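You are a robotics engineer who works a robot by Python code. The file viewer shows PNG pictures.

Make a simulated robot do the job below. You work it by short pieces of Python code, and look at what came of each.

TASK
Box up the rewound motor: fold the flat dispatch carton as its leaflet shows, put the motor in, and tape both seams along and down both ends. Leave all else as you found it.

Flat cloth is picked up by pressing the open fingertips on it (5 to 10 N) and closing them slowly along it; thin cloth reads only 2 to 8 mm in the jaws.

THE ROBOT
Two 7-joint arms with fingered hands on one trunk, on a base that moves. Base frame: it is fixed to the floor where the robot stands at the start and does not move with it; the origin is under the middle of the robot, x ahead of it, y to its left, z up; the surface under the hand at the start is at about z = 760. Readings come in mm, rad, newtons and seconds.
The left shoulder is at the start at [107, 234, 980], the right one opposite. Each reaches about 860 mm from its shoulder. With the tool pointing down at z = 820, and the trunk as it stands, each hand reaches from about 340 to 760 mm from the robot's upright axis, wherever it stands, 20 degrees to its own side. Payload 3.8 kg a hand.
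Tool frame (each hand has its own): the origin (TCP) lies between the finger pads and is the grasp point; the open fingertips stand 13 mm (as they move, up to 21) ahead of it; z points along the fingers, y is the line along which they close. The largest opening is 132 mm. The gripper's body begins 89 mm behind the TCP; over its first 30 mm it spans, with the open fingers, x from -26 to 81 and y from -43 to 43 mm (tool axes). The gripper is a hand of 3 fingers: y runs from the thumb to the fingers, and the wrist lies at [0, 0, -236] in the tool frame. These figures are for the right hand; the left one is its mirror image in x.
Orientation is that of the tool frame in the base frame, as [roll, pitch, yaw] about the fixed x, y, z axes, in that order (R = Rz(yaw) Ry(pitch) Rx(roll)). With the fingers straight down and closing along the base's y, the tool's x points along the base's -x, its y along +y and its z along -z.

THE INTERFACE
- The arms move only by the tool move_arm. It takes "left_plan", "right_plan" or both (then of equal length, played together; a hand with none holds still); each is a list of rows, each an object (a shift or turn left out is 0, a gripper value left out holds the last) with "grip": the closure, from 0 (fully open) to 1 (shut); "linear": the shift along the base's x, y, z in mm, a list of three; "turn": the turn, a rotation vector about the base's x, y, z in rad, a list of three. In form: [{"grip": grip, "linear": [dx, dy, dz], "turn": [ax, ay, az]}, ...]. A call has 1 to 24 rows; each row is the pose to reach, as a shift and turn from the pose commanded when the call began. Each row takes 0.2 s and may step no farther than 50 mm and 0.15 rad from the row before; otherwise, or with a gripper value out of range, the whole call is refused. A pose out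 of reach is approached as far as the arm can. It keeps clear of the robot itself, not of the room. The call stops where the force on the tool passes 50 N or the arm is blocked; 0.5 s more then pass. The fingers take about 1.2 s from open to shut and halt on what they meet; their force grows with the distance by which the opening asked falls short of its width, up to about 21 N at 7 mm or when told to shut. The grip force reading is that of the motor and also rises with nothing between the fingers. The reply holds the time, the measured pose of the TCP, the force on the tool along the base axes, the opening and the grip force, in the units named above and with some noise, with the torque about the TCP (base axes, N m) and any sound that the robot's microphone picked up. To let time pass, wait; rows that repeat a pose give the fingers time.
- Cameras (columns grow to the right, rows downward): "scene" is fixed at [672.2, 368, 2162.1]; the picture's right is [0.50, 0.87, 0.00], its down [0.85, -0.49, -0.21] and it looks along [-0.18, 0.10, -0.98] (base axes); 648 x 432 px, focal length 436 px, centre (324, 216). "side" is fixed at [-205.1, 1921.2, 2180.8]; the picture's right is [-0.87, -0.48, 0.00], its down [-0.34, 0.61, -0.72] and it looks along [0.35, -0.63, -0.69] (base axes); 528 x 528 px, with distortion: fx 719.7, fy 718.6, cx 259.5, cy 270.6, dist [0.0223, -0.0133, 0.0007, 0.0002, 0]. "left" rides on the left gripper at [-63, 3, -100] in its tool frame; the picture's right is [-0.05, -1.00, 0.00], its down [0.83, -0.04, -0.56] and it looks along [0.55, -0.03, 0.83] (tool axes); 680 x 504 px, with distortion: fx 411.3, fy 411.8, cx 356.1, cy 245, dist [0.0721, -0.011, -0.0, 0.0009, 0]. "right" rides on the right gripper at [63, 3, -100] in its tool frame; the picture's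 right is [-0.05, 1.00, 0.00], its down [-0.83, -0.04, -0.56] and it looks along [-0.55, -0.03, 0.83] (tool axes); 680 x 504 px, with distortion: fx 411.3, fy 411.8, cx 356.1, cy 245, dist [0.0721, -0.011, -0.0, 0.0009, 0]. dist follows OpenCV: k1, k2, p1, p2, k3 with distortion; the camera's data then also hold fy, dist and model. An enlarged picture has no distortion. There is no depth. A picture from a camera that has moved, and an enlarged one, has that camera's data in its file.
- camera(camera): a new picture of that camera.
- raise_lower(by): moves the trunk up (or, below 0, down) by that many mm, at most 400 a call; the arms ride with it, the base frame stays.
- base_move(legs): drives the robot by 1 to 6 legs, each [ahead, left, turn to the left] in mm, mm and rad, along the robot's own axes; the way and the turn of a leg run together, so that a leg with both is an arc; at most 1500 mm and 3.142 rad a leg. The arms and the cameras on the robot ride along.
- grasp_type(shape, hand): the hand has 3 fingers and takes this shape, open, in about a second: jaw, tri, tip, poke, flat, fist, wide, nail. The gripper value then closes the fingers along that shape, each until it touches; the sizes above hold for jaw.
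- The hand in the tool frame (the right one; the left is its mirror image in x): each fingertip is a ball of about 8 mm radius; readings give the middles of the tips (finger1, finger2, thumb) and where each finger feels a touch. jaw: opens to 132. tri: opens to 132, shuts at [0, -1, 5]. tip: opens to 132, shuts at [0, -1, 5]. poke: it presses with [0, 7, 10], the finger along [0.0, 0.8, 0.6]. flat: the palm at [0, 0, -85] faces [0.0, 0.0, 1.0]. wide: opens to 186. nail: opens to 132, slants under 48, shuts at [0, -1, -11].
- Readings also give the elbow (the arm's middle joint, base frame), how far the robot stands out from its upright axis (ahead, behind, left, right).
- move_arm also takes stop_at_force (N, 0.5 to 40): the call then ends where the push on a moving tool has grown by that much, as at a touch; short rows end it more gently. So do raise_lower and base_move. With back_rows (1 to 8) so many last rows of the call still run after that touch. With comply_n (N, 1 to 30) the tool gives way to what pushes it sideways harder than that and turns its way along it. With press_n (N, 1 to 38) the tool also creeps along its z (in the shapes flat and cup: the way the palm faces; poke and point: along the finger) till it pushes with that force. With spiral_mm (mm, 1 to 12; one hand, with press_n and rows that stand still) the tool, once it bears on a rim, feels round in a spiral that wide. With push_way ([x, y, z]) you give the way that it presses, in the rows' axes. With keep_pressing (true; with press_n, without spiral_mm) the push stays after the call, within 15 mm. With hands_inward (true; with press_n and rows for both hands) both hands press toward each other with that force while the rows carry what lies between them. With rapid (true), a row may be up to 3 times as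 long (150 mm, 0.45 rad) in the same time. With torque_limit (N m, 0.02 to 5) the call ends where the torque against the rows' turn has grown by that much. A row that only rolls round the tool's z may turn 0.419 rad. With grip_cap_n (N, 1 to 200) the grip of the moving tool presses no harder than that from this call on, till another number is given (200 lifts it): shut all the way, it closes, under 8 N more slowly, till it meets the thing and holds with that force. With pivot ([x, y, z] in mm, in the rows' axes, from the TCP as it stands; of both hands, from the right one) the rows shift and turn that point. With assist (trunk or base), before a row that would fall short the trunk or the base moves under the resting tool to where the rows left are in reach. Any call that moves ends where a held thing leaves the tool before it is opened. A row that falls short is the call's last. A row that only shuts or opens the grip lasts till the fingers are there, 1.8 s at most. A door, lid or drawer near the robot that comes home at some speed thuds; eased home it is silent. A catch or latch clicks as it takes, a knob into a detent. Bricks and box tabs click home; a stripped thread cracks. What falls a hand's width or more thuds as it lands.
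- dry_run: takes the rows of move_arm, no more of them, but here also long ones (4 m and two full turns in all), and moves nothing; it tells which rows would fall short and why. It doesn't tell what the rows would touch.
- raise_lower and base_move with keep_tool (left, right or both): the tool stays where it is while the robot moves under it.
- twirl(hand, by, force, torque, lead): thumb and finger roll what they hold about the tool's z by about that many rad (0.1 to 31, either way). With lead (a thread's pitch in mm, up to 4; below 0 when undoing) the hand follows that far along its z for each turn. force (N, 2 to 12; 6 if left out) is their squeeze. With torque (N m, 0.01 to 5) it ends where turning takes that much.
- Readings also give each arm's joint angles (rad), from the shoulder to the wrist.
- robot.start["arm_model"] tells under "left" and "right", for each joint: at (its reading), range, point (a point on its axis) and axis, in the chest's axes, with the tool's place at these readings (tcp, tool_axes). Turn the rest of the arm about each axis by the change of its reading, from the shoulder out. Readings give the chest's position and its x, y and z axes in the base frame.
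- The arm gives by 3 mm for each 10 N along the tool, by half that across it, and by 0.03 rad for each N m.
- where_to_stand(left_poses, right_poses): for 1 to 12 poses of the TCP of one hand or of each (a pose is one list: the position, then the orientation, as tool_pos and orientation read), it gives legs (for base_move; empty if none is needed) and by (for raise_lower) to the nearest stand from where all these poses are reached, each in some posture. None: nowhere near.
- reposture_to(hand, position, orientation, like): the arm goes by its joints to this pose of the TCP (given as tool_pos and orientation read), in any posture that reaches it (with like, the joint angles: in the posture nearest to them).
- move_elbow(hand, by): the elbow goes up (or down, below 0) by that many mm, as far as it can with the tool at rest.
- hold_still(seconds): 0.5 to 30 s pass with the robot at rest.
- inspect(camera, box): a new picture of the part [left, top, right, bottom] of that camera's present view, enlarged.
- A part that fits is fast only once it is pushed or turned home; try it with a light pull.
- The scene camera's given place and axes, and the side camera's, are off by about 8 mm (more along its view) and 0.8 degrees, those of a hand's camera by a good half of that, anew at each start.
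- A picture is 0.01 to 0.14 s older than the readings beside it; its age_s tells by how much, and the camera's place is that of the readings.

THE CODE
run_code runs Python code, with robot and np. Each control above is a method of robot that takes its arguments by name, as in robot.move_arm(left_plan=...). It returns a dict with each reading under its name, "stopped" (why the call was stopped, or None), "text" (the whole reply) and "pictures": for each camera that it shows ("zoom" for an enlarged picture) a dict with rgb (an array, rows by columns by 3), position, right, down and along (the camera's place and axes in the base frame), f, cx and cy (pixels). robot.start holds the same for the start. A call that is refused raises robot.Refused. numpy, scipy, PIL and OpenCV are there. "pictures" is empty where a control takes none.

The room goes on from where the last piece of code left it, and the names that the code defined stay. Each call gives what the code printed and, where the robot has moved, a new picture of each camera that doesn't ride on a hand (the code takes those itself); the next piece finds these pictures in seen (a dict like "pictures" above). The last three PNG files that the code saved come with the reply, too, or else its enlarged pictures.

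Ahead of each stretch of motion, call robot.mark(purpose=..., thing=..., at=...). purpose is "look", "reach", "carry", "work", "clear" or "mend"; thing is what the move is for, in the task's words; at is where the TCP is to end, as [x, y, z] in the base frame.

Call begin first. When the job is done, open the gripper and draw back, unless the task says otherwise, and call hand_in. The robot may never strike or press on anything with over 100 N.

Request:
begin()

```text
The code runs in /workdir/runs/start0.
time_s: 0.0
left_tool_pos: [466.0, 102.4, 858.1]
left_orientation: [-3.141, 0.001, 3.141]
left_force: [-0.3, -0.4, -0.5]
left_torque: [0.04, 0.01, 0.05]
left_gripper_width: 131.6
left_finger_force: 0.0
left_shape: jaw
left_fingertips: [[-11.8, 74.7, 4.6], [11.5, 74.1, 4.9], [-0.7, -74.9, 3.8]]
left_joint angles: [2.005, 0.995, -0.916, 1.941, -1.415, 1.888, -0.143]
left_elbow: [395.7, 378.7, 1000.0]
right_tool_pos: [440.4, -253.8, 988.3]
right_orientation: [3.141, 0.001, 3.141]
right_force: [-0.6, 0.0, 0.0]
right_torque: [0.02, 0.02, 0.01]
right_gripper_width: 132.0
right_finger_force: 0.0
right_shape: jaw
right_fingertips: [[11.8, 73.7, 5.1], [-11.8, 74.2, 4.8], [0.3, -75.4, 4.5]]
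right_joint angles: [2.66, -0.267, 1.464, 1.902, 1.108, 2.011, 0.346]
right_elbow: [324.4, -13.9, 1085.9]
trunk travel left (down, up): [-275.0, 207.0]
robot x, y, heading: [2.9, -0.8, 0.003]
stands out: [553.0, 294.0, 446.0, 339.0]
chest position: [59.1, 0.5, 979.4]
chest axes: [[0.8296, 0.0, -0.5584], [0.0, 1.0, 0.0], [0.5584, 0.0, 0.8296]]
at 0 s; pictures: scene, side
```

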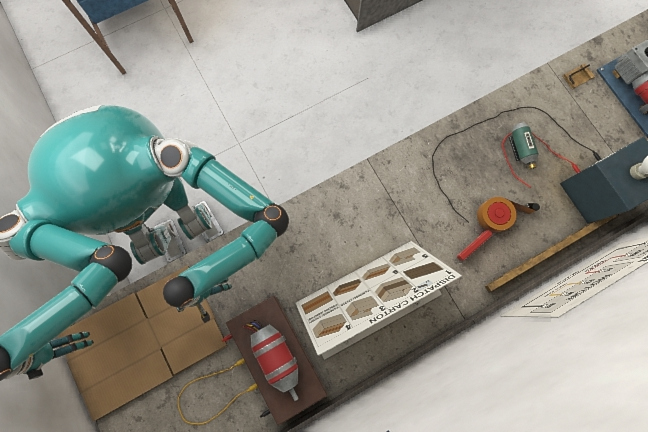

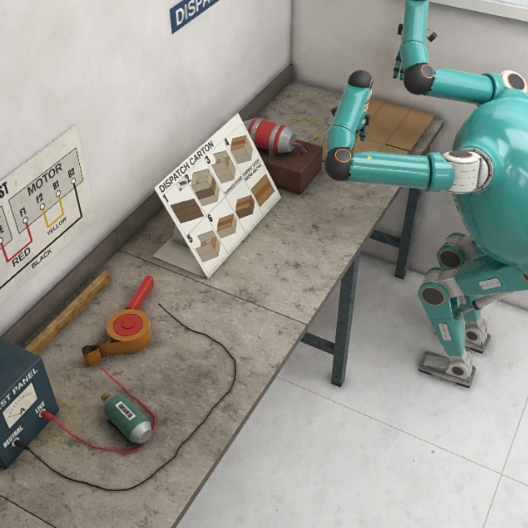

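```python
from PIL import Image
import json
print(robot.start.keys())
print(robot.start['text'] if 'text' in robot.start else '')
def save(p,name):
    Image.fromarray(np.asarray(p['rgb']).astype(np.uint8)).save(name)
r=robot.inspect(camera='side',box=[145,105,295,285]); save(r['pictures']['zoom'],'a.png'); print(r['pictures']['zoom']['rgb'].shape)
r=robot.inspect(camera='scene',box=[290,230,470,370]); 
Image.fromarray(r['pictures']['zoom']['rgb']).rotate(180).save('b.png')
r=robot.inspect(camera='scene',box=[50,260,330,432]); save(r['pictures']['zoom'],'c.png')
```

```text
dict_keys(['stopped', 'text', 'time_s', 'left_tool_pos', 'left_orientation', 'left_force', 'left_torque', 'left_gripper_width', 'left_finger_force', 'left_shape', 'left_fingertips', 'left_joint angles', 'left_elbow', 'right_tool_pos', 'right_orientation', 'right_force', 'right_torque', 'right_gripper_width', 'right_finger_force', 'right_shape', 'right_fingertips', 'right_joint angles', 'right_elbow', 'trunk travel left (down, up)', 'robot x, y, heading', 'stands out', 'chest position', 'chest axes', 'pictures', 'arm_model'])
time_s: 0.0
left_tool_pos: [466.0, 102.4, 858.1]
left_orientation: [-3.141, 0.001, 3.141]
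left_force: [-0.3, -0.4, -0.5]
left_torque: [0.04, 0.01, 0.05]
left_gripper_width: 131.6
left_finger_force: 0.0
left_shape: jaw
left_fingertips: [[-11.8, 74.7, 4.6], [11.5, 74.1, 4.9], [-0.7, -74.9, 3.8]]
left_joint angles: [2.005, 0.995, -0.916, 1.941, -1.415, 1.888, -0.143]
left_elbow: [395.7, 378.7, 1000.0]
right_tool_pos: [440.4, -253.8, 988.3]
right_orientation: [3.141, 0.001, 3.141]
right_force: [-0.6, 0.0, 0.0]
right_torque: [0.02, 0.02, 0.01]
right_gripper_width: 132.0
right_finger_force: 0.0
right_shape: jaw
right_fingertips: [[11.8, 73.7, 5.1], [-11.8, 74.2, 4.8], [0.3, -75.4, 4.5]]
right_joint angles: [2.66, -0.267, 1.464, 1.902, 1.108, 2.011, 0.346]
right_elbow: [324.4, -13.9, 1085.9]
trunk travel left (down, up): [-275.0, 207.0]
robot x, y, heading: [2.9, -0.8, 0.003]
stands out: [553.0, 294.0, 446.0, 339.0]
chest position: [59.1, 0.5, 979.4]
chest axes: [[0.8296, 0.0, -0.5584], [0.0, 1.0, 0.0], [0.5584, 0.0, 0.8296]]
(528, 528, 3)
at 0 s; pictures: a.png, b.png, c.png
```

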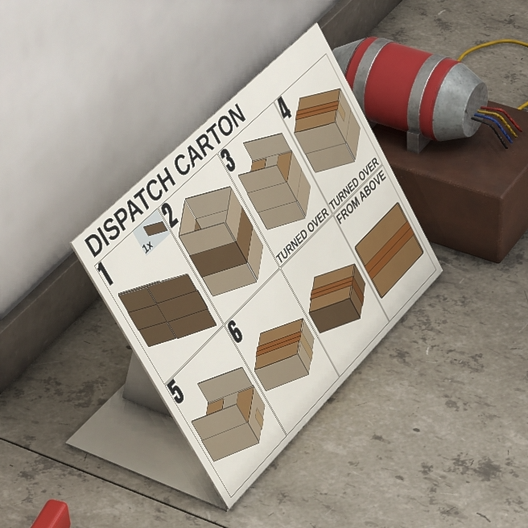

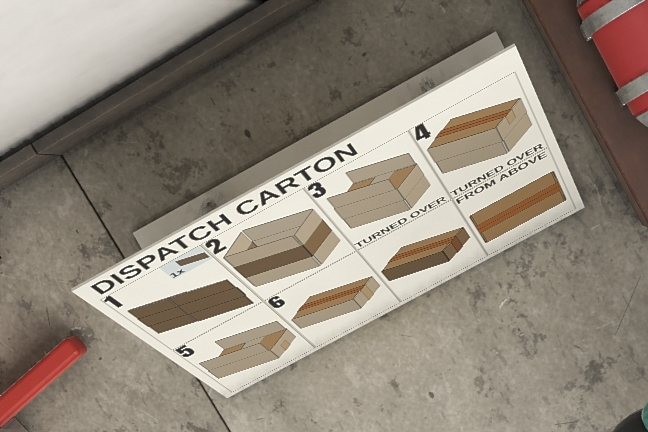

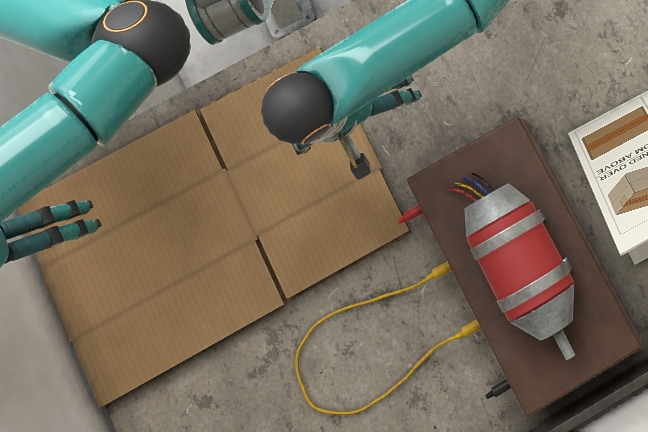

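```python
import cv2
r=robot.inspect(camera='side',box=[160,110,290,280]); z=r['pictures']['zoom']; print(z['rgb'].shape, {k:v for k,v in z.items() if k!='rgb'})
save(z,'a.png')
print({k:{kk:vv for kk,vv in v.items() if kk!='rgb'} for k,v in robot.start['pictures'].items()})
for n,box in [('b',[152,150,240,238]),('c',[200,110,288,198])]:
    r=robot.inspect(camera='side',box=box); z=r['pictures']['zoom']
    Image.fromarray(z['rgb']).resize((1056,1056),Image.LANCZOS).save(n+'.png')
```

```text
(528, 528, 3) {'position': array([-205.1, 1921.2, 2180.8]), 'right': array([-0.8748, -0.4845,  0.    ]), 'down': array([-0.3354,  0.6056, -0.7217]), 'along': array([ 0.3497, -0.6313, -0.6923]), 'f': 2233.9, 'cx': 371.0, 'cy': 498.8, 'age_s': 0.111}
{'scene': {'position': array([ 672.2,  368. , 2162.1]), 'right': array([0.4965, 0.868 , 0.    ]), 'down': array([ 0.8486, -0.4854, -0.2104]), 'along': array([-0.1826,  0.1044, -0.9776]), 'f': 436.5, 'cx': 324.0, 'cy': 216.0, 'age_s': 0.111}, 'right': {'position': array([ 376.9, -249.2, 1090.2]), 'right': array([ 5.020e-02,  9.987e-01, -2.000e-04]), 'down': array([ 0.8303, -0.0416,  0.5558]), 'along': array([ 0.555 , -0.028 , -0.8313]), 'f': 411.3, 'cx': 356.1, 'cy': 245.0, 'fy': 411.8, 'dist': array([ 0.0721, -0.011 , -0.    ,  0.0009,  0.    ]), 'model': 'radial', 'age_s': 0.035}, 'left': {'position': array([529.1, 106.4, 959.5]), 'right': array([ 0.0532, -0.9986,  0.0011]), 'down': array([-0.8306, -0.0436,  0.5551]), 'along': array([-0.5543, -0.0305, -0.8317]), 'f': 411.3, 'cx': 356.1, 'cy': 245.0, 'fy': 411.8, 'dist': array([ 0.0721, -0.011 , -0.    ,  0.0009,  0.    ]), 'model': 'radial', 'age_s': 0.045}, 'side': {'position': array([-205.1, 1921.2, 2180.8]), 'right': array([-0.8748, -0.4845,  0.    ]), 'down': array([-0.3354,  0.6056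, -0.7217]), 'along': array([ 0.3497, -0.6313, -0.6923]), 'f': 719.7, 'cx': 259.5, 'cy': 270.6, 'fy': 718.6, 'dist': array([ 0.0223, -0.0133,  0.0007,  0.0002,  0.    ]), 'model': 'radial', 'age_s': 0.111}}
at 0 s; pictures: a.png, b.png, c.png
```

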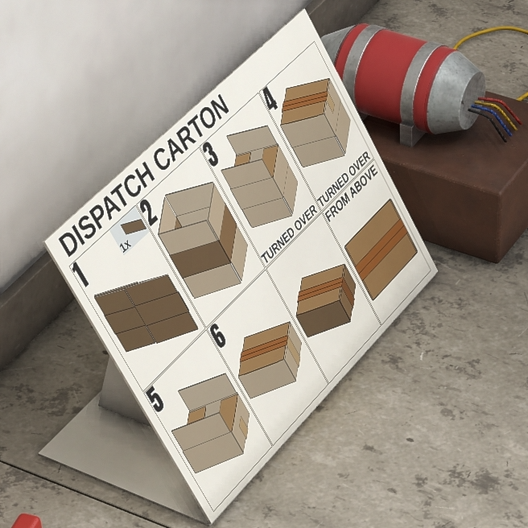

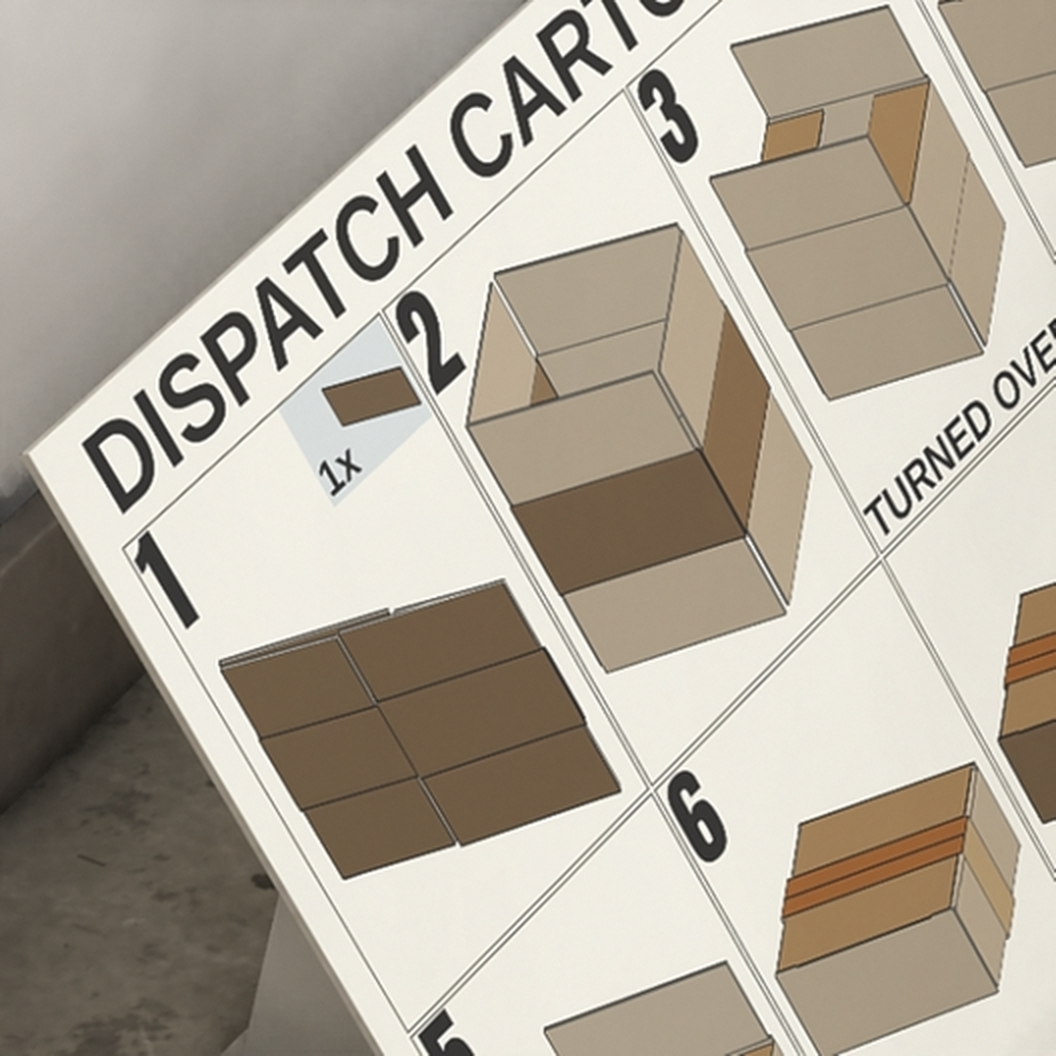

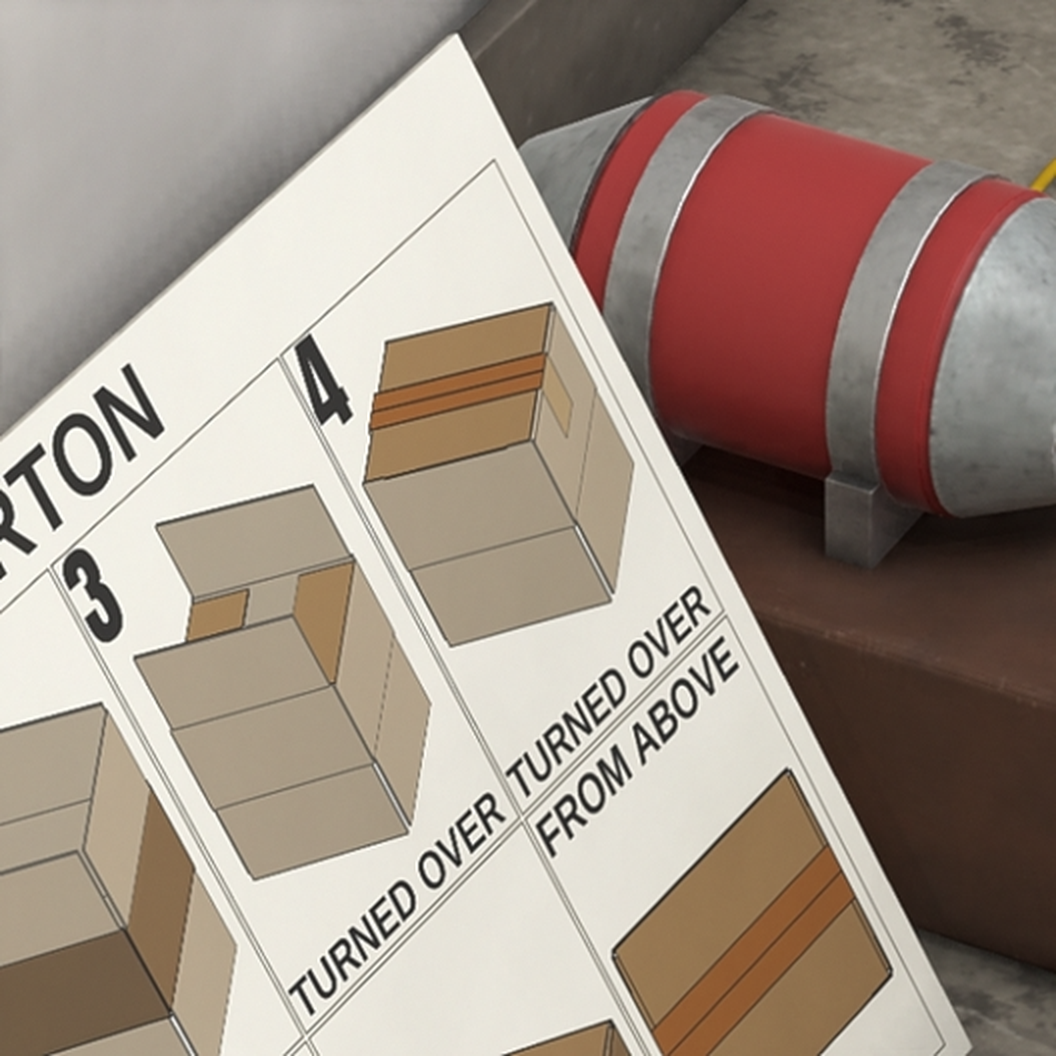

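```python
def zoom(cam,box,name,scale=2,rot=0):
    z=robot.inspect(camera=cam,box=box)['pictures']['zoom']
    im=Image.fromarray(z['rgb']); im=im.resize((int(im.width*scale),int(im.height*scale)),Image.LANCZOS)
    if rot: im=im.rotate(rot,expand=True)
    im.save(name); return z
z1=zoom('side',[80,365,175,460],'a.png')
z2=zoom('side',[70,265,180,375],'b.png')
z3=zoom('scene',[440,100,620,280],'c.png')
```

```text
at 0 s; pictures: a.png, b.png, c.png
```

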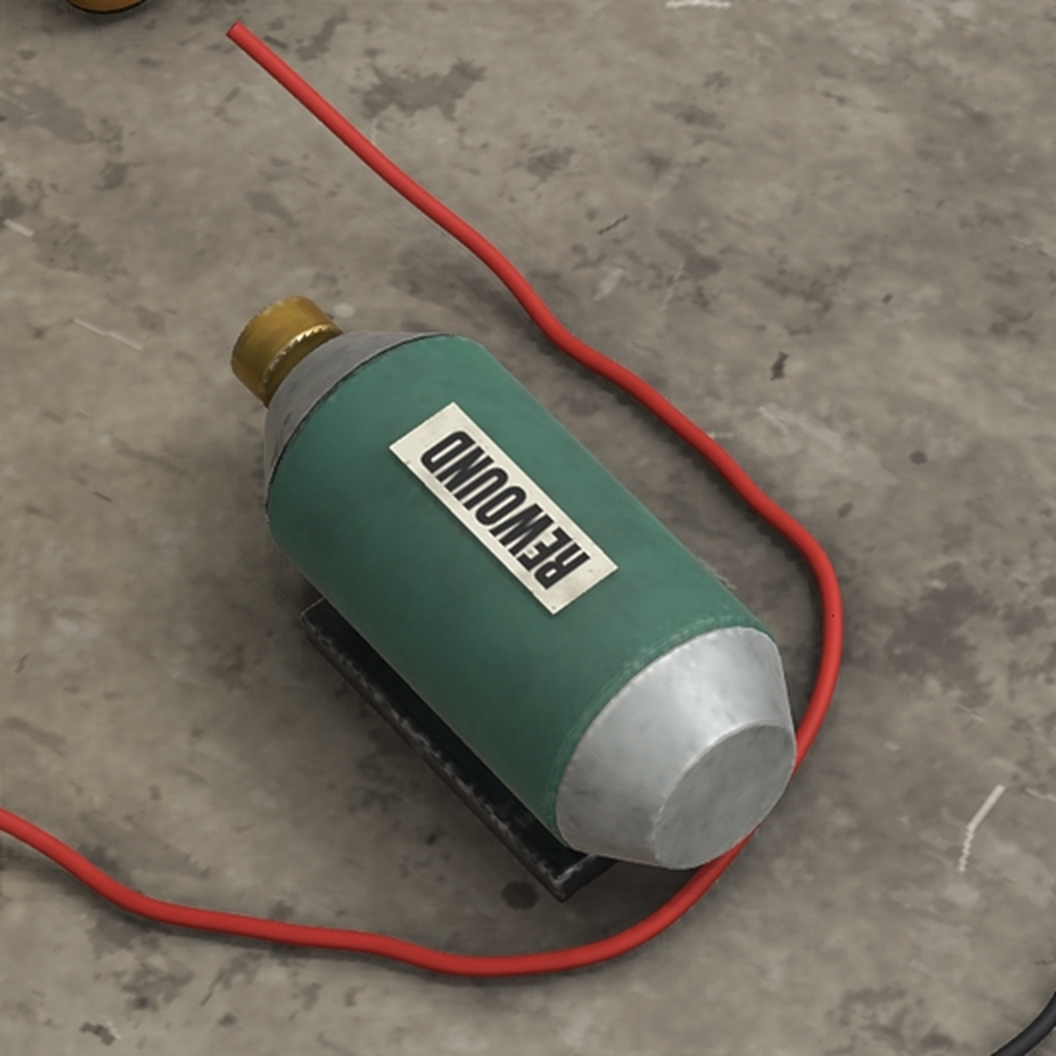

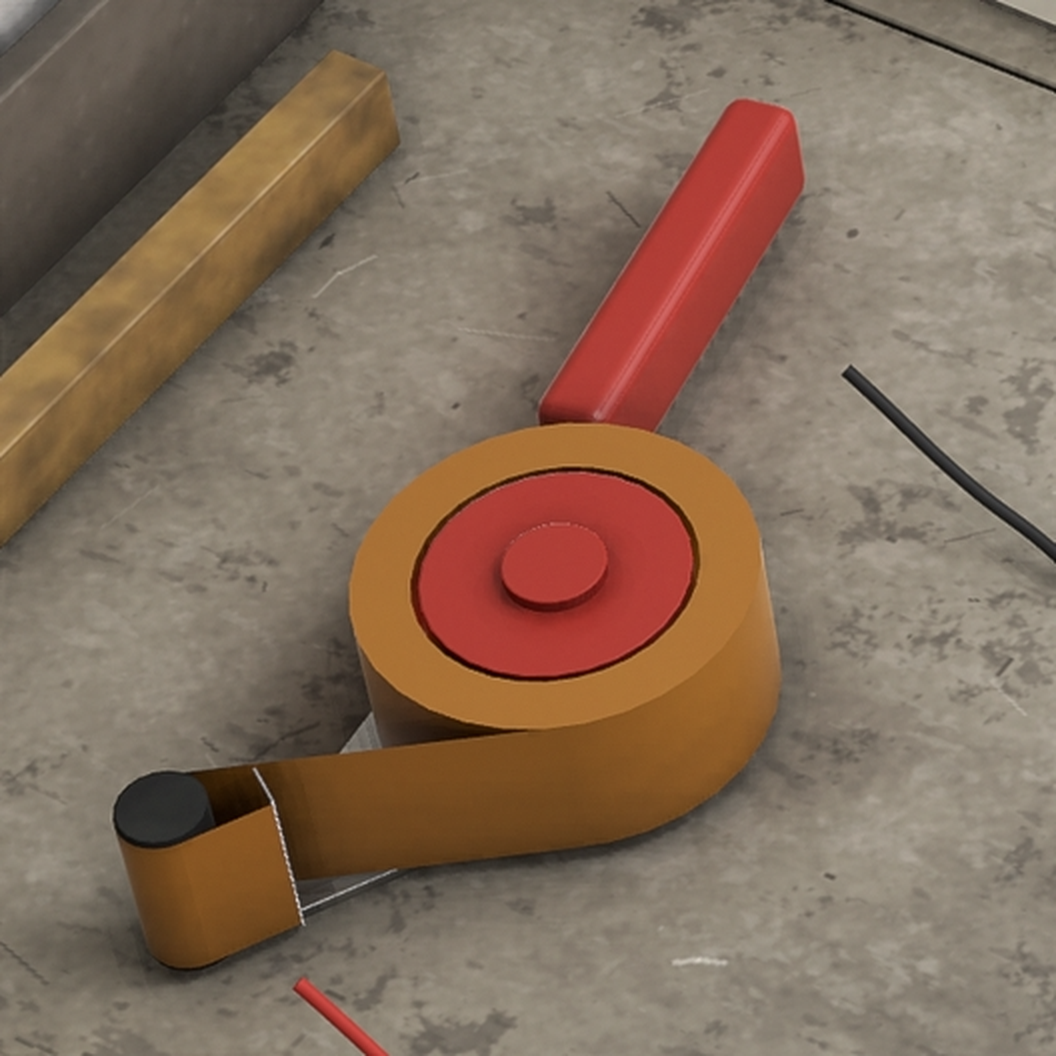

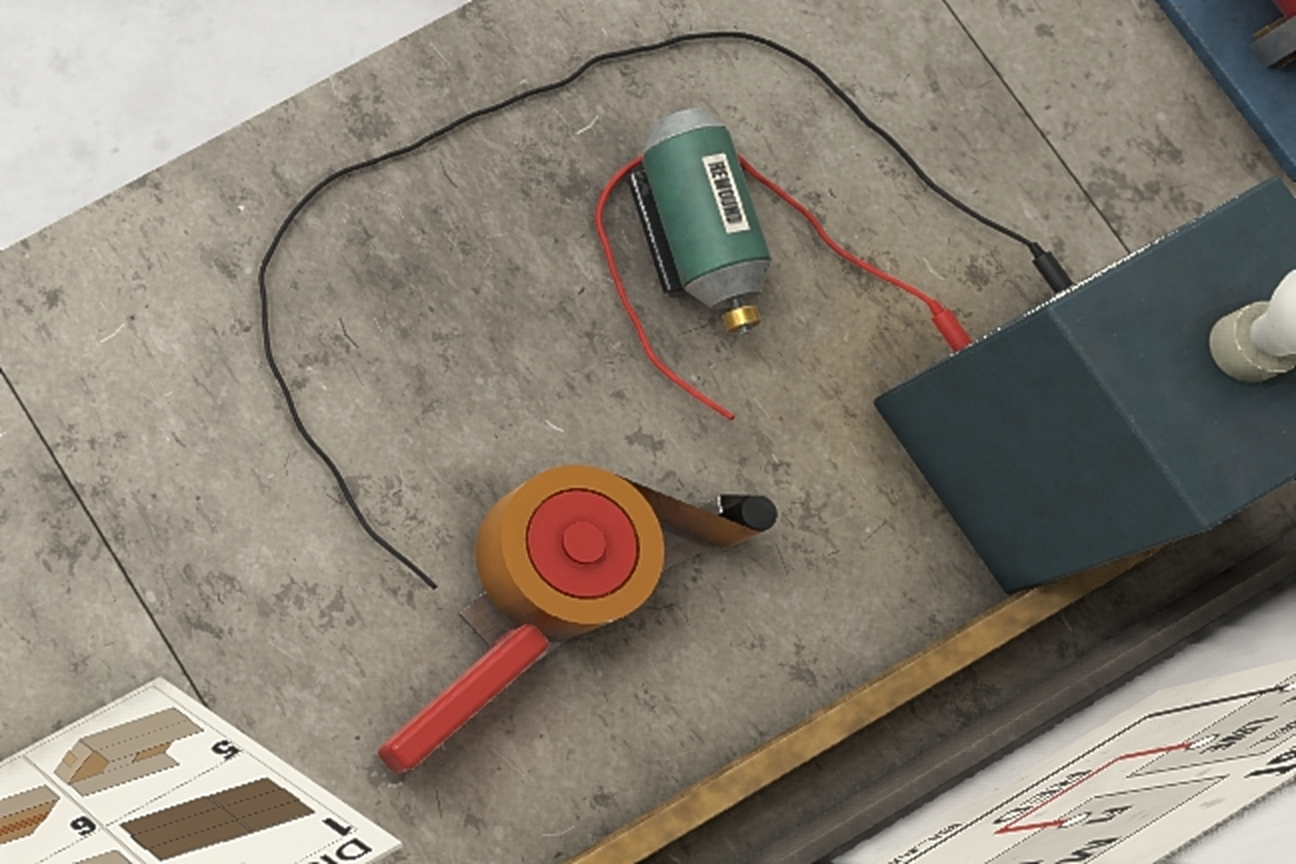

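```python
pl=robot.camera(camera='left')['pictures']['left']; save(pl,'a.png')
pr=robot.camera(camera='right')['pictures']['right']; save(pr,'b.png')
z4=zoom('side',[330,65,460,195],'c.png')
```

```text
at 0 s; pictures: a.png, b.png, c.png
```

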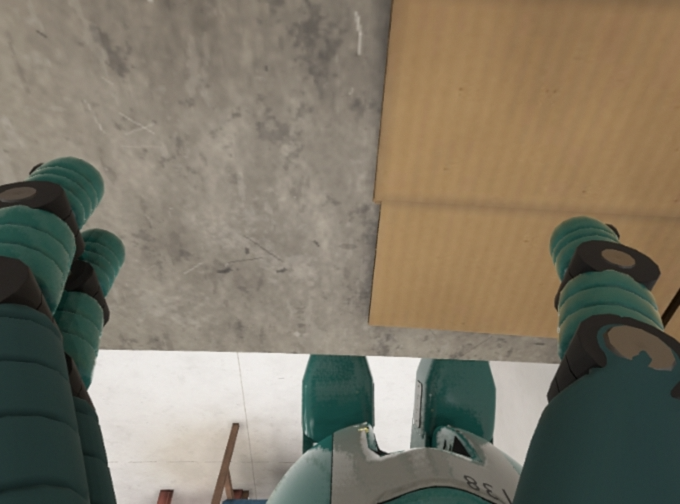

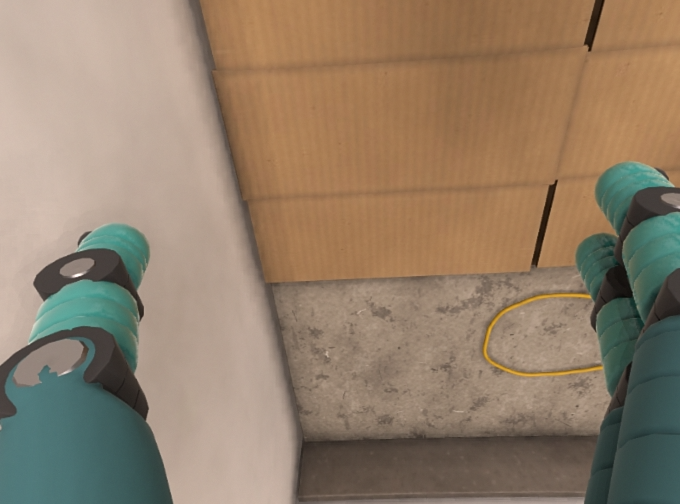

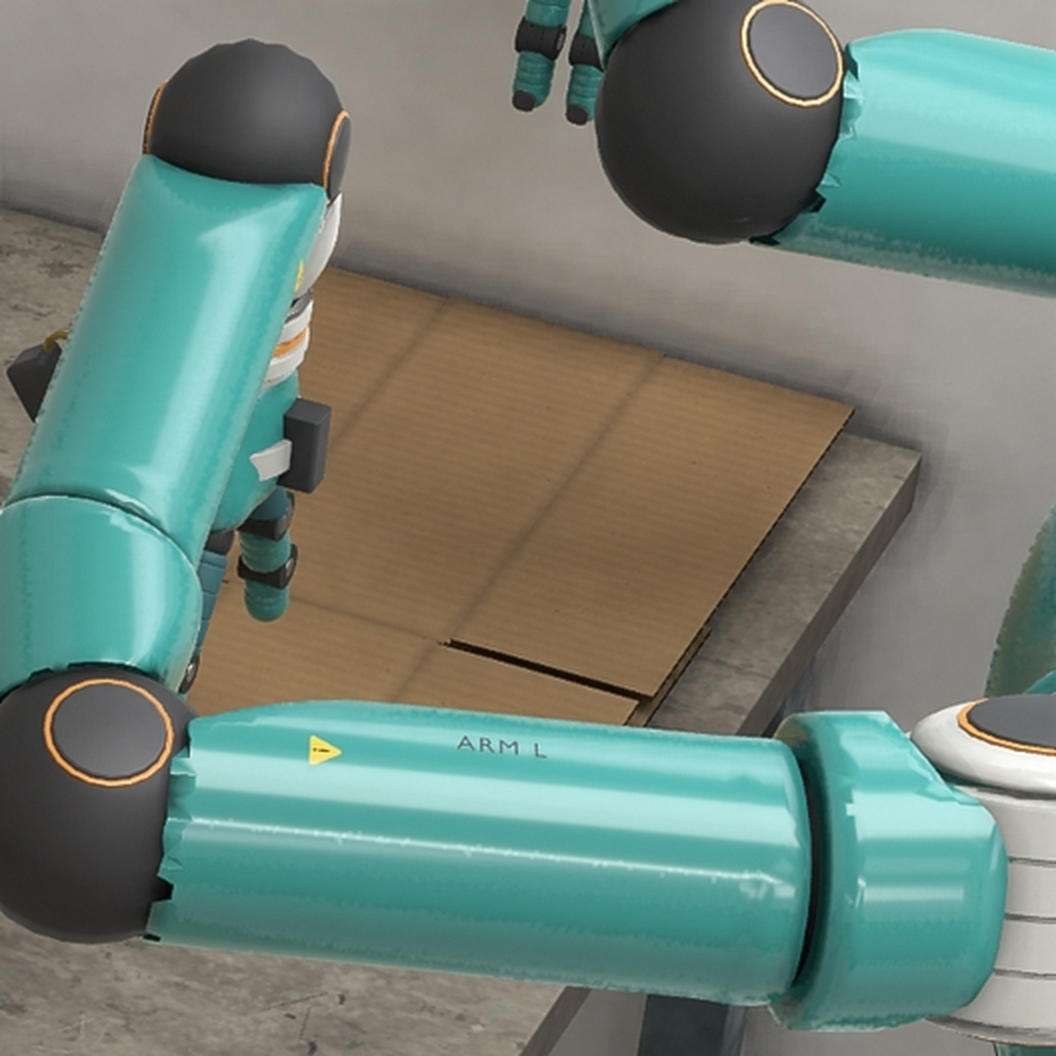

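```python
from scipy.spatial.transform import Rotation as Rot
np.set_printoptions(precision=1,suppress=True,linewidth=160)
def ray(p,u,v):
    fx=p['f']; fy=p.get('fy',fx)
    if 'dist' in p and p['dist'] is not None:
        K=np.array([[fx,0,p['cx']],[0,fy,p['cy']],[0,0,1.]])
        x,y=cv2.undistortPoints(np.array([[[u,v]]],float),K,np.array(p['dist'],float))[0,0]
    else: x=(u-p['cx'])/fx; y=(v-p['cy'])/fy
    d=np.array(p['right'])*x+np.array(p['down'])*y+np.array(p['along'])
    return np.array(p['position'],float),d/np.linalg.norm(d)
def onz(p,u,v,z):
    o,d=ray(p,u,v); return o+d*(z-o[2])/d[2]
def onplane(p,u,v,pt,n):
    o,d=ray(p,u,v); n=np.array(n,float); return o+d*((np.array(pt)-o)@n)/(d@n)
def tri(*obs):
    A=np.zeros((3,3));b=np.zeros(3);rs=[]
    for p,u,v in obs:
        o,d=ray(p,u,v);M=np.eye(3)-np.outer(d,d);A+=M;b+=M@o;rs.append((o,M))
    x=np.linalg.solve(A,b); return x,[round(float(np.linalg.norm(M@(x-o))),1) for o,M in rs]
def proj(p,X):
    X=np.array(X,float)-p['position']; x=X@p['right']/(X@p['along']); y=X@p['down']/(X@p['along'])
    if 'dist' in p and p['dist'] is not None:
        k1,k2,p1,p2,k3=p['dist']; r2=x*x+y*y; s=1+k1*r2+k2*r2*r2+k3*r2**3
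        x,y=x*s+2*p1*x*y+p2*(r2+2*x*x), y*s+p1*(r2+2*y*y)+2*p2*x*y
    return np.array([p['f']*x+p['cx'],p.get('fy',p['f'])*y+p['cy']])
S0=robot.start['pictures']['scene']; D0=robot.start['pictures']['side']
print('carton corners scene')
zc=robot.inspect(camera='scene',box=[50,260,330,432])['pictures']['zoom']
for n,(u,v) in dict(farR=(106,406),farL=(409,231),nearL=(320,47),nearslot=(198,110),slotin=(227,170),farslotin=(257,237),farslot=(286,301),creaseR=(72,341),creaseL=(381,168)).items(): print(n,onz(zc,u,v,768))
print('left cam')
for n,(u,v) in dict(nearL=(369,323),crease=(376,201),top=(393,0),edge1=(105,350),edge2=(555,363)).items(): print(n,onz(pl,u,v,765))
print('right cam')
for n,(u,v) in dict(farR=(268,283),crease=(245,200),crease2=(214,70),slot=(534,270),slotin=(554,182),slotin2=(590,50),backcorner=(303,440),back2=(600,435)).items(): print(n,onz(pr,u,v,770))
print('tri')
print('motor label', tri((z1,505/2,510/2),(z3,725/2,193/2)))
print('hub', tri((z2,555/2,563/2),(z3,585/2,541/2)))
print('roller', tri((z2,161/2,808/2),(z3,759/2,512/2)))
print('handle end', tri((z2,765/2,105/2),(z3,392/2,757/2)))
print('red wire end', tri((z1,234/2,28/2),(z3,733/2,416/2)))
print('black wire end', tri((z2,848/2,371/2),(z3,435/2,586/2)))
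print('carton far R', tri((zc,106,406),(pr,268,283)))
print('carton far slot', tri((zc,284,303),(pr,532,271)))
print('carton far slotin', tri((zc,257,237),(pr,554,182)))
print('carton near slotin', tri((zc,227,170),(pr,590,50),(z4,447/2,642/2)))
print('carton nearL', tri((zc,320,47),(pl,369,323)))
```

```text
carton corners scene
farR [ 615.1 -379.5  768. ]
farL [615.7  56.1 768. ]
nearL [337.5  60.8 768. ]
nearslot [ 332.1 -120.8  768. ]
slotin [ 424.  -120.2  768. ]
farslotin [ 522.5 -122.3  768. ]
farslot [ 614.3 -123.8  768. ]
creaseR [ 520.9 -386.3  768. ]
creaseL [524.4  60.6 768. ]
left cam
nearL [339.2  87.7 765. ]
crease [428.   90.2 765. ]
top [517.8  90.8 765. ]
edge1 [307.3 261.2 765. ]
edge2 [309.7 -41.9 765. ]
right cam
farR [ 631.6 -349.8  770. ]
crease [ 539. -354.  770.]
crease2 [ 434.7 -354.5  770. ]
slot [628.1 -90.5 770. ]
slotin [535.8 -91.7 770. ]
slotin2 [436.7 -90.1 770. ]
backcorner [ 900.4 -346.8  770. ]
back2 [899.8  38.6 770. ]
tri
motor label (array([ 532.1, 1224.7,  809.2]), [1.2, 1.2])
hub (array([ 687.7, 1003.6,  807.4]), [0.2, 0.2])
roller (array([ 729.3, 1118.4,  801.9]), [0.5, 0.5])
handle end (array([747.5, 819.8, 792.7]), [3.3, 3.3])
red wire end (array([ 665.7, 1144.3,  797.2]), [0.1, 0.1])
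black wire end (array([663.7, 902.8, 801.2]), [0.2, 0.2])
carton far R (array([ 614.2, -351. ,  799.6]), [10.5, 10.5])
carton far slot (array([ 611.8, -110.7,  799.6]), [6.8, 6.8])
carton far slotin (array([ 523.3, -108.6,  800.9]), [3.4, 3.4])
carton near slotin (array([ 429.1, -105.7,  792.4]), [5.7, 5.0, 5.3])
carton nearL (array([341.6,  75.4, 773. ]), [13.4, 13.4])
at 0 s; pictures: 014_zoom.png
```

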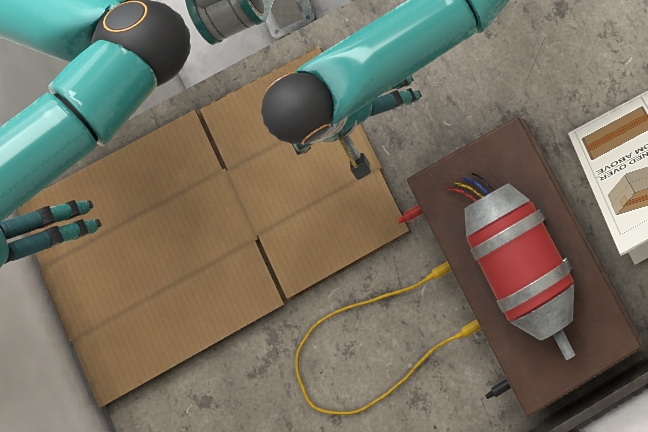

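```python
def Rm(rpy): return Rot.from_euler('xyz',rpy).as_matrix()
def tips(r,h):
    R=Rm(r[h+'_orientation']); return np.array(r[h+'_tool_pos'])+np.array(r[h+'_fingertips'])@R.T
st=robot.start
for h in ['left','right']:
    for t in tips(st,h): print(h,t,proj(S0,t),proj(D0,t))
    print('elbow',proj(S0,st[h+'_elbow']),proj(D0,st[h+'_elbow']))
za=zoom('scene',[10,310,118,382],'a.png',1.5)
zb=zoom('scene',[150,255,258,327],'b.png',1.5)
zd=zoom('side',[340,55,428,143],'c.png',2)
print(json.dumps(st['arm_model'],default=lambda o:np.round(np.array(o),3).tolist()))
```

```text
left [477.8 177.1 853.5] [235.6 284.5] [338.4 166.4]
left [454.5 176.5 853.1] [231.9 277.7] [345.3 168.5]
left [466.7  27.5 854.3] [188.5 306.7] [360.7 143.6]
elbow [277.  217.7] [339.3 168.8]
right [ 428.6 -180.1  983.2] [ 95.5 333.7] [400.2  82.6]
right [ 452.2 -179.6  983.6] [ 99.2 341.8] [393.4  80.9]
right [ 440.1 -329.2  983.8] [ 43.6 367.5] [412.8  62.5]
elbow [119.4 263.3] [417.5  84.6]
{"left": {"at": [2.00538, 0.99466, -0.91595, 1.94011, -1.41564, 1.88775, -0.14294], "range": [[-1.15192, 2.96706], [-0.40143, 2.56563], [-2.56563, 2.56563], [0.03491, 2.51327], [-2.86234, 2.86234], [-2.00713, 2.00713], [-3.00197, 3.00197]], "point": [[20.0, 173.9, 0.0], [38.5, 234.3, 27.7], [105.9, 284.2, 75.9], [269.2, 376.8, 204.6], [284.8, 292.8, 256.2], [272.4, 102.5, 323.9], [303.1, 102.5, 278.3]], "axis": [[0.0, -0.9553, -0.2955], [-0.421, -0.2681, 0.8665], [-0.6969, -0.5159, -0.4982], [0.6875, -0.2829, -0.6688], [0.0613, 0.9403, -0.3348], [0.8211, 0.1432, 0.5525], [-0.5583, 0.0003, 0.8297]], "slides": [false, false, false, false, false, false, false], "tcp": [404.3, 102.4, 127.8], "tool_axes": [[-0.8297, -0.0008, -0.5583], [-0.0005, 1.0, -0.0007], [0.5583, -0.0003, -0.8297]]}, "right": {"at": [2.66006,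 -0.26651, 1.46485, 1.90328, 1.10846, 2.00992, 0.34645], "range": [[-1.15192, 2.96706], [-0.40143, 2.56563], [-2.56563, 2.56563], [0.03491, 2.51327], [-2.86234, 2.86234], [-2.00713, 2.00713], [-3.00197, 3.00197]], "point": [[20.0, -173.9, 0.0], [29.5, -231.5, 36.8], [67.3, -160.6, 90.5], [160.0, -14.1, 238.0], [174.1, -80.9, 310.7], [177.6, -253.2, 416.8], [208.3, -253.2, 371.2]], "axis": [[0.0, -0.9553, 0.2955], [0.8862, -0.1369, -0.4425], [0.3908, 0.7337, 0.5558], [0.9076, -0.2065, -0.3656], [0.0175, -0.8513, 0.5244], [0.7803, 0.3395, 0.5252], [0.5584, -0.0001, -0.8296]], "slides": [false, false, false, false, false, false, false], "tcp": [309.6, -253.2, 220.7], "tool_axes": [[-0.8296, 0.0, -0.5584], [0.0001, 1.0, 0.0], [0.5584, -0.0001, -0.8296]]}}
at 0 s; pictures: a.png, b.png, c.png
```

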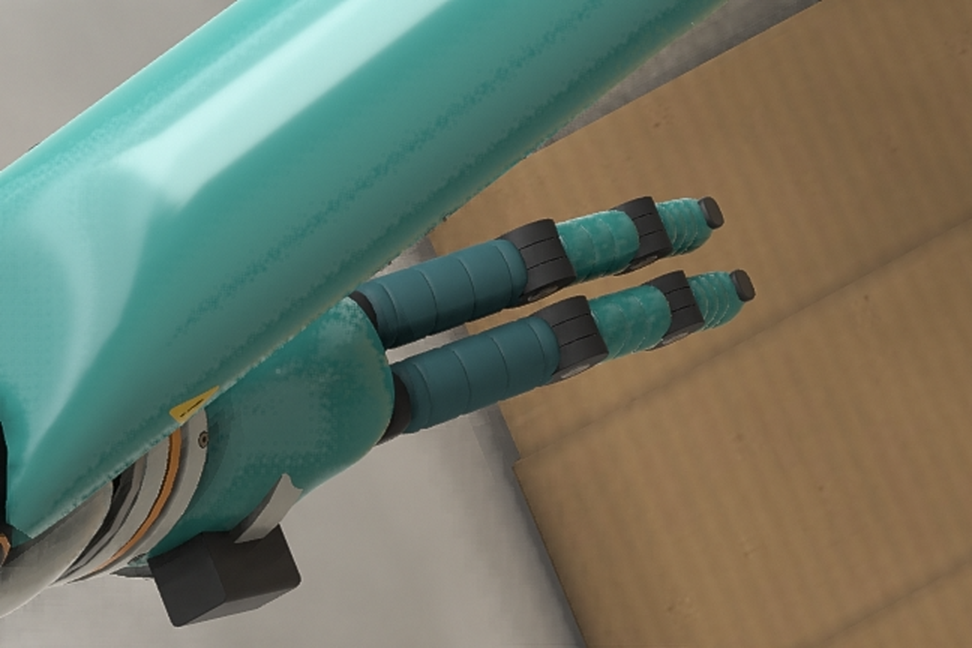

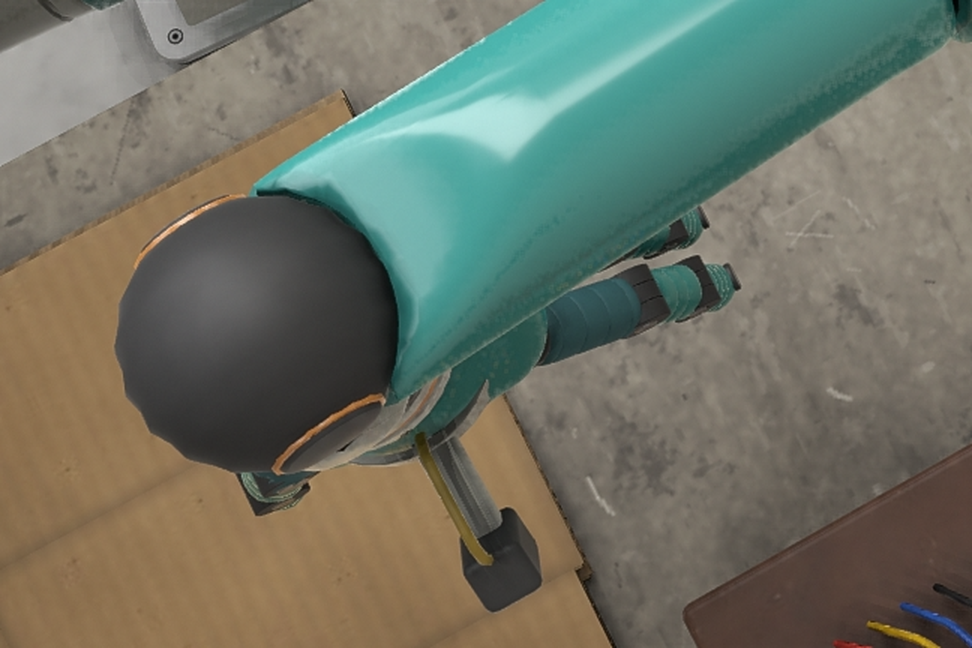

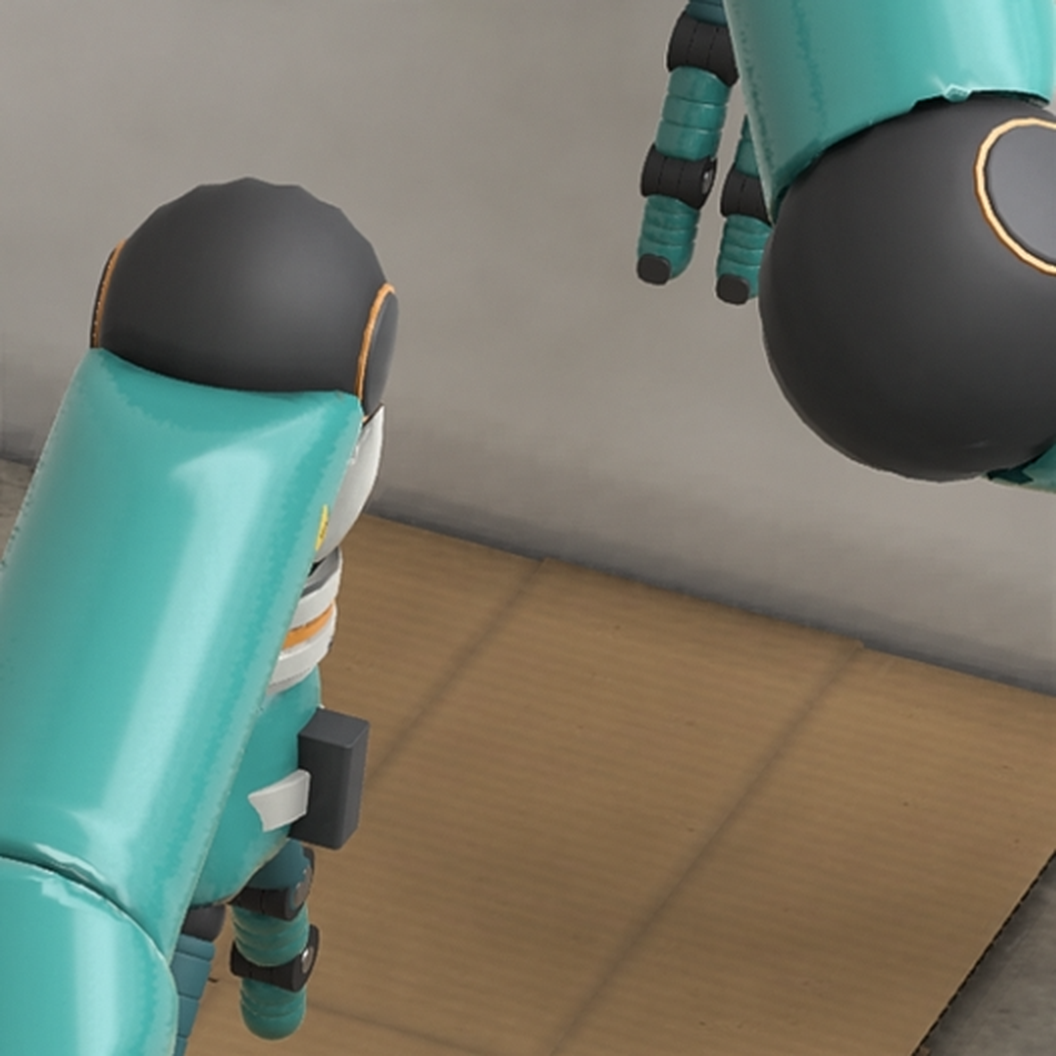

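```python
from scipy.optimize import least_squares
CAL={'scene':np.zeros(6),'side':np.zeros(6),'left':np.zeros(6),'right':np.zeros(6)}
def corr(p,c):
    q=dict(p); R=Rot.from_rotvec(c[3:]).as_matrix()
    q['position']=np.array(p['position'])+c[:3]
    for k in ['right','down','along']: q[k]=R@np.array(p[k])
    return q
known={'scene':[(za,697/1.5,222/1.5,tips(st,'right')[0]),(za,727/1.5,296/1.5,tips(st,'right')[1]),(zb,720/1.5,283/1.5,tips(st,'left')[0]),(zb,690/1.5,225/1.5,tips(st,'left')[1])],
 'side':[(zd,330,129,tips(st,'right')[1]),(zd,369,140,tips(st,'right')[0]),(zd,136,505,tips(st,'left')[2])]}
def perp(p,u,v,X):
    o,d=ray(p,u,v); e=X-o; return e-d*(e@d)
for cam in known:
    f=lambda c:np.concatenate([perp(corr(p,c),u,v,X)/2 for p,u,v,X in known[cam]]+[c[:3]/6,c[3:]/0.01])
    s=least_squares(f,np.zeros(6),x_scale=[1,1,1,.001,.001,.001]); CAL[cam]=s.x; print(cam,s.x[:3],s.x[3:]*1000,s.fun)
def projN(p,X):
    X=X-np.array(p['position']); zz=X@p['along']; x=X@p['right']/zz; y=X@p['down']/zz
    if p.get('dist') is not None:
        k1,k2,p1,p2,k3=p['dist']; r2=x*x+y*y; s=1+k1*r2+k2*r2*r2+k3*r2**3
        x,y=x*s+2*p1*x*y+p2*(r2+2*x*x), y*s+p1*(r2+2*y*y)+2*p2*x*y
        x=np.where(r2>1.6,99,x)
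    x=np.where(zz>0,x,99)
    return p['f']*x+p['cx'],p.get('fy',p['f'])*y+p['cy']
def ortho(ps,x0,x1,y0,y1,z,res=1.0):
    # picture: up=+x, left=+y
    xs=np.arange(x1,x0,-res); ys=np.arange(y1,y0,-res)
    Y,X=np.meshgrid(ys,xs); P=np.stack([X,Y,np.full_like(X,z,dtype=float)],-1)
    out=np.zeros(X.shape+(3,),np.uint8)
    for p in ps:
        u,v=projN(p,P); h,w=p['rgb'].shape[:2]; m=(u>1)&(v>1)&(u<w-2)&(v<h-2)
        im=cv2.remap(np.ascontiguousarray(p['rgb']),(u-.5).astype(np.float32),(v-.5).astype(np.float32),cv2.INTER_LINEAR); out[m]=im[m]
    return out
def grid(im,x0,x1,y0,y1,res,step=100):
    im=im.copy()
    for x in range(int(np.ceil(x0/step))*step,int(x1)+1,step):
        r=int((x1-x)/res); cv2.line(im,(0,r),(im.shape[1],r),(0,255,255),1); cv2.putText(im,str(x),(2,r-2),0,0.45,(255,255,0),1)
    for y in range(int(np.ceil(y0/step))*step,int(y1)+1,step):
        c=int((y1-y)/res); cv2.line(im,(c,0),(c,im.shape[0]),(0,255,255),1); cv2.putText(im,str(y),(c+2,12),0,0.45,(255,255,0),1)
    return im
tS=[robot.inspect(camera='scene',box=b)['pictures']['zoom'] for b in [[40,270,256,414],[190,200,406,344],[200,288,416,432],[330,100,546,244],[380,190,596,334],[432,40,648,184]]]
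tD=[robot.inspect(camera='side',box=b)['pictures']['zoom'] for b in [[270,70,450,250],[180,150,360,330],[100,220,280,400],[150,290,330,470],[0,280,180,460],[60,348,240,528]]]
oS=ortho([corr(p,CAL['scene']) for p in [S0]+tS],250,950,-420,1500,760,1.25)
oD=ortho([corr(p,CAL['side']) for p in [D0]+tD],250,950,-420,1500,760,1.25)
Image.fromarray(np.vstack([grid(oS,250,950,-420,1500,1.25),grid(oD,250,950,-420,1500,1.25)])).save('a.png')
```

```text
scene [ 0.5  2.2 -3. ] [12.4  0.3  9.8] [ 0.2  0.  -0.1  0.4  0.4 -0.2  0.1 -0.1 -0.  -0.7 -0.2  0.1  0.1  0.4 -0.5  1.2  0.   1. ]
side [ 0.   1.1 -0.5] [ 5.8 -0.5  0. ] [ 0.1  0.   0.  -0.3 -0.2  0.2  0.3  0.3 -0.3  0.   0.2 -0.1  0.6 -0.   0. ]
at 0 s; pictures: a.png
```

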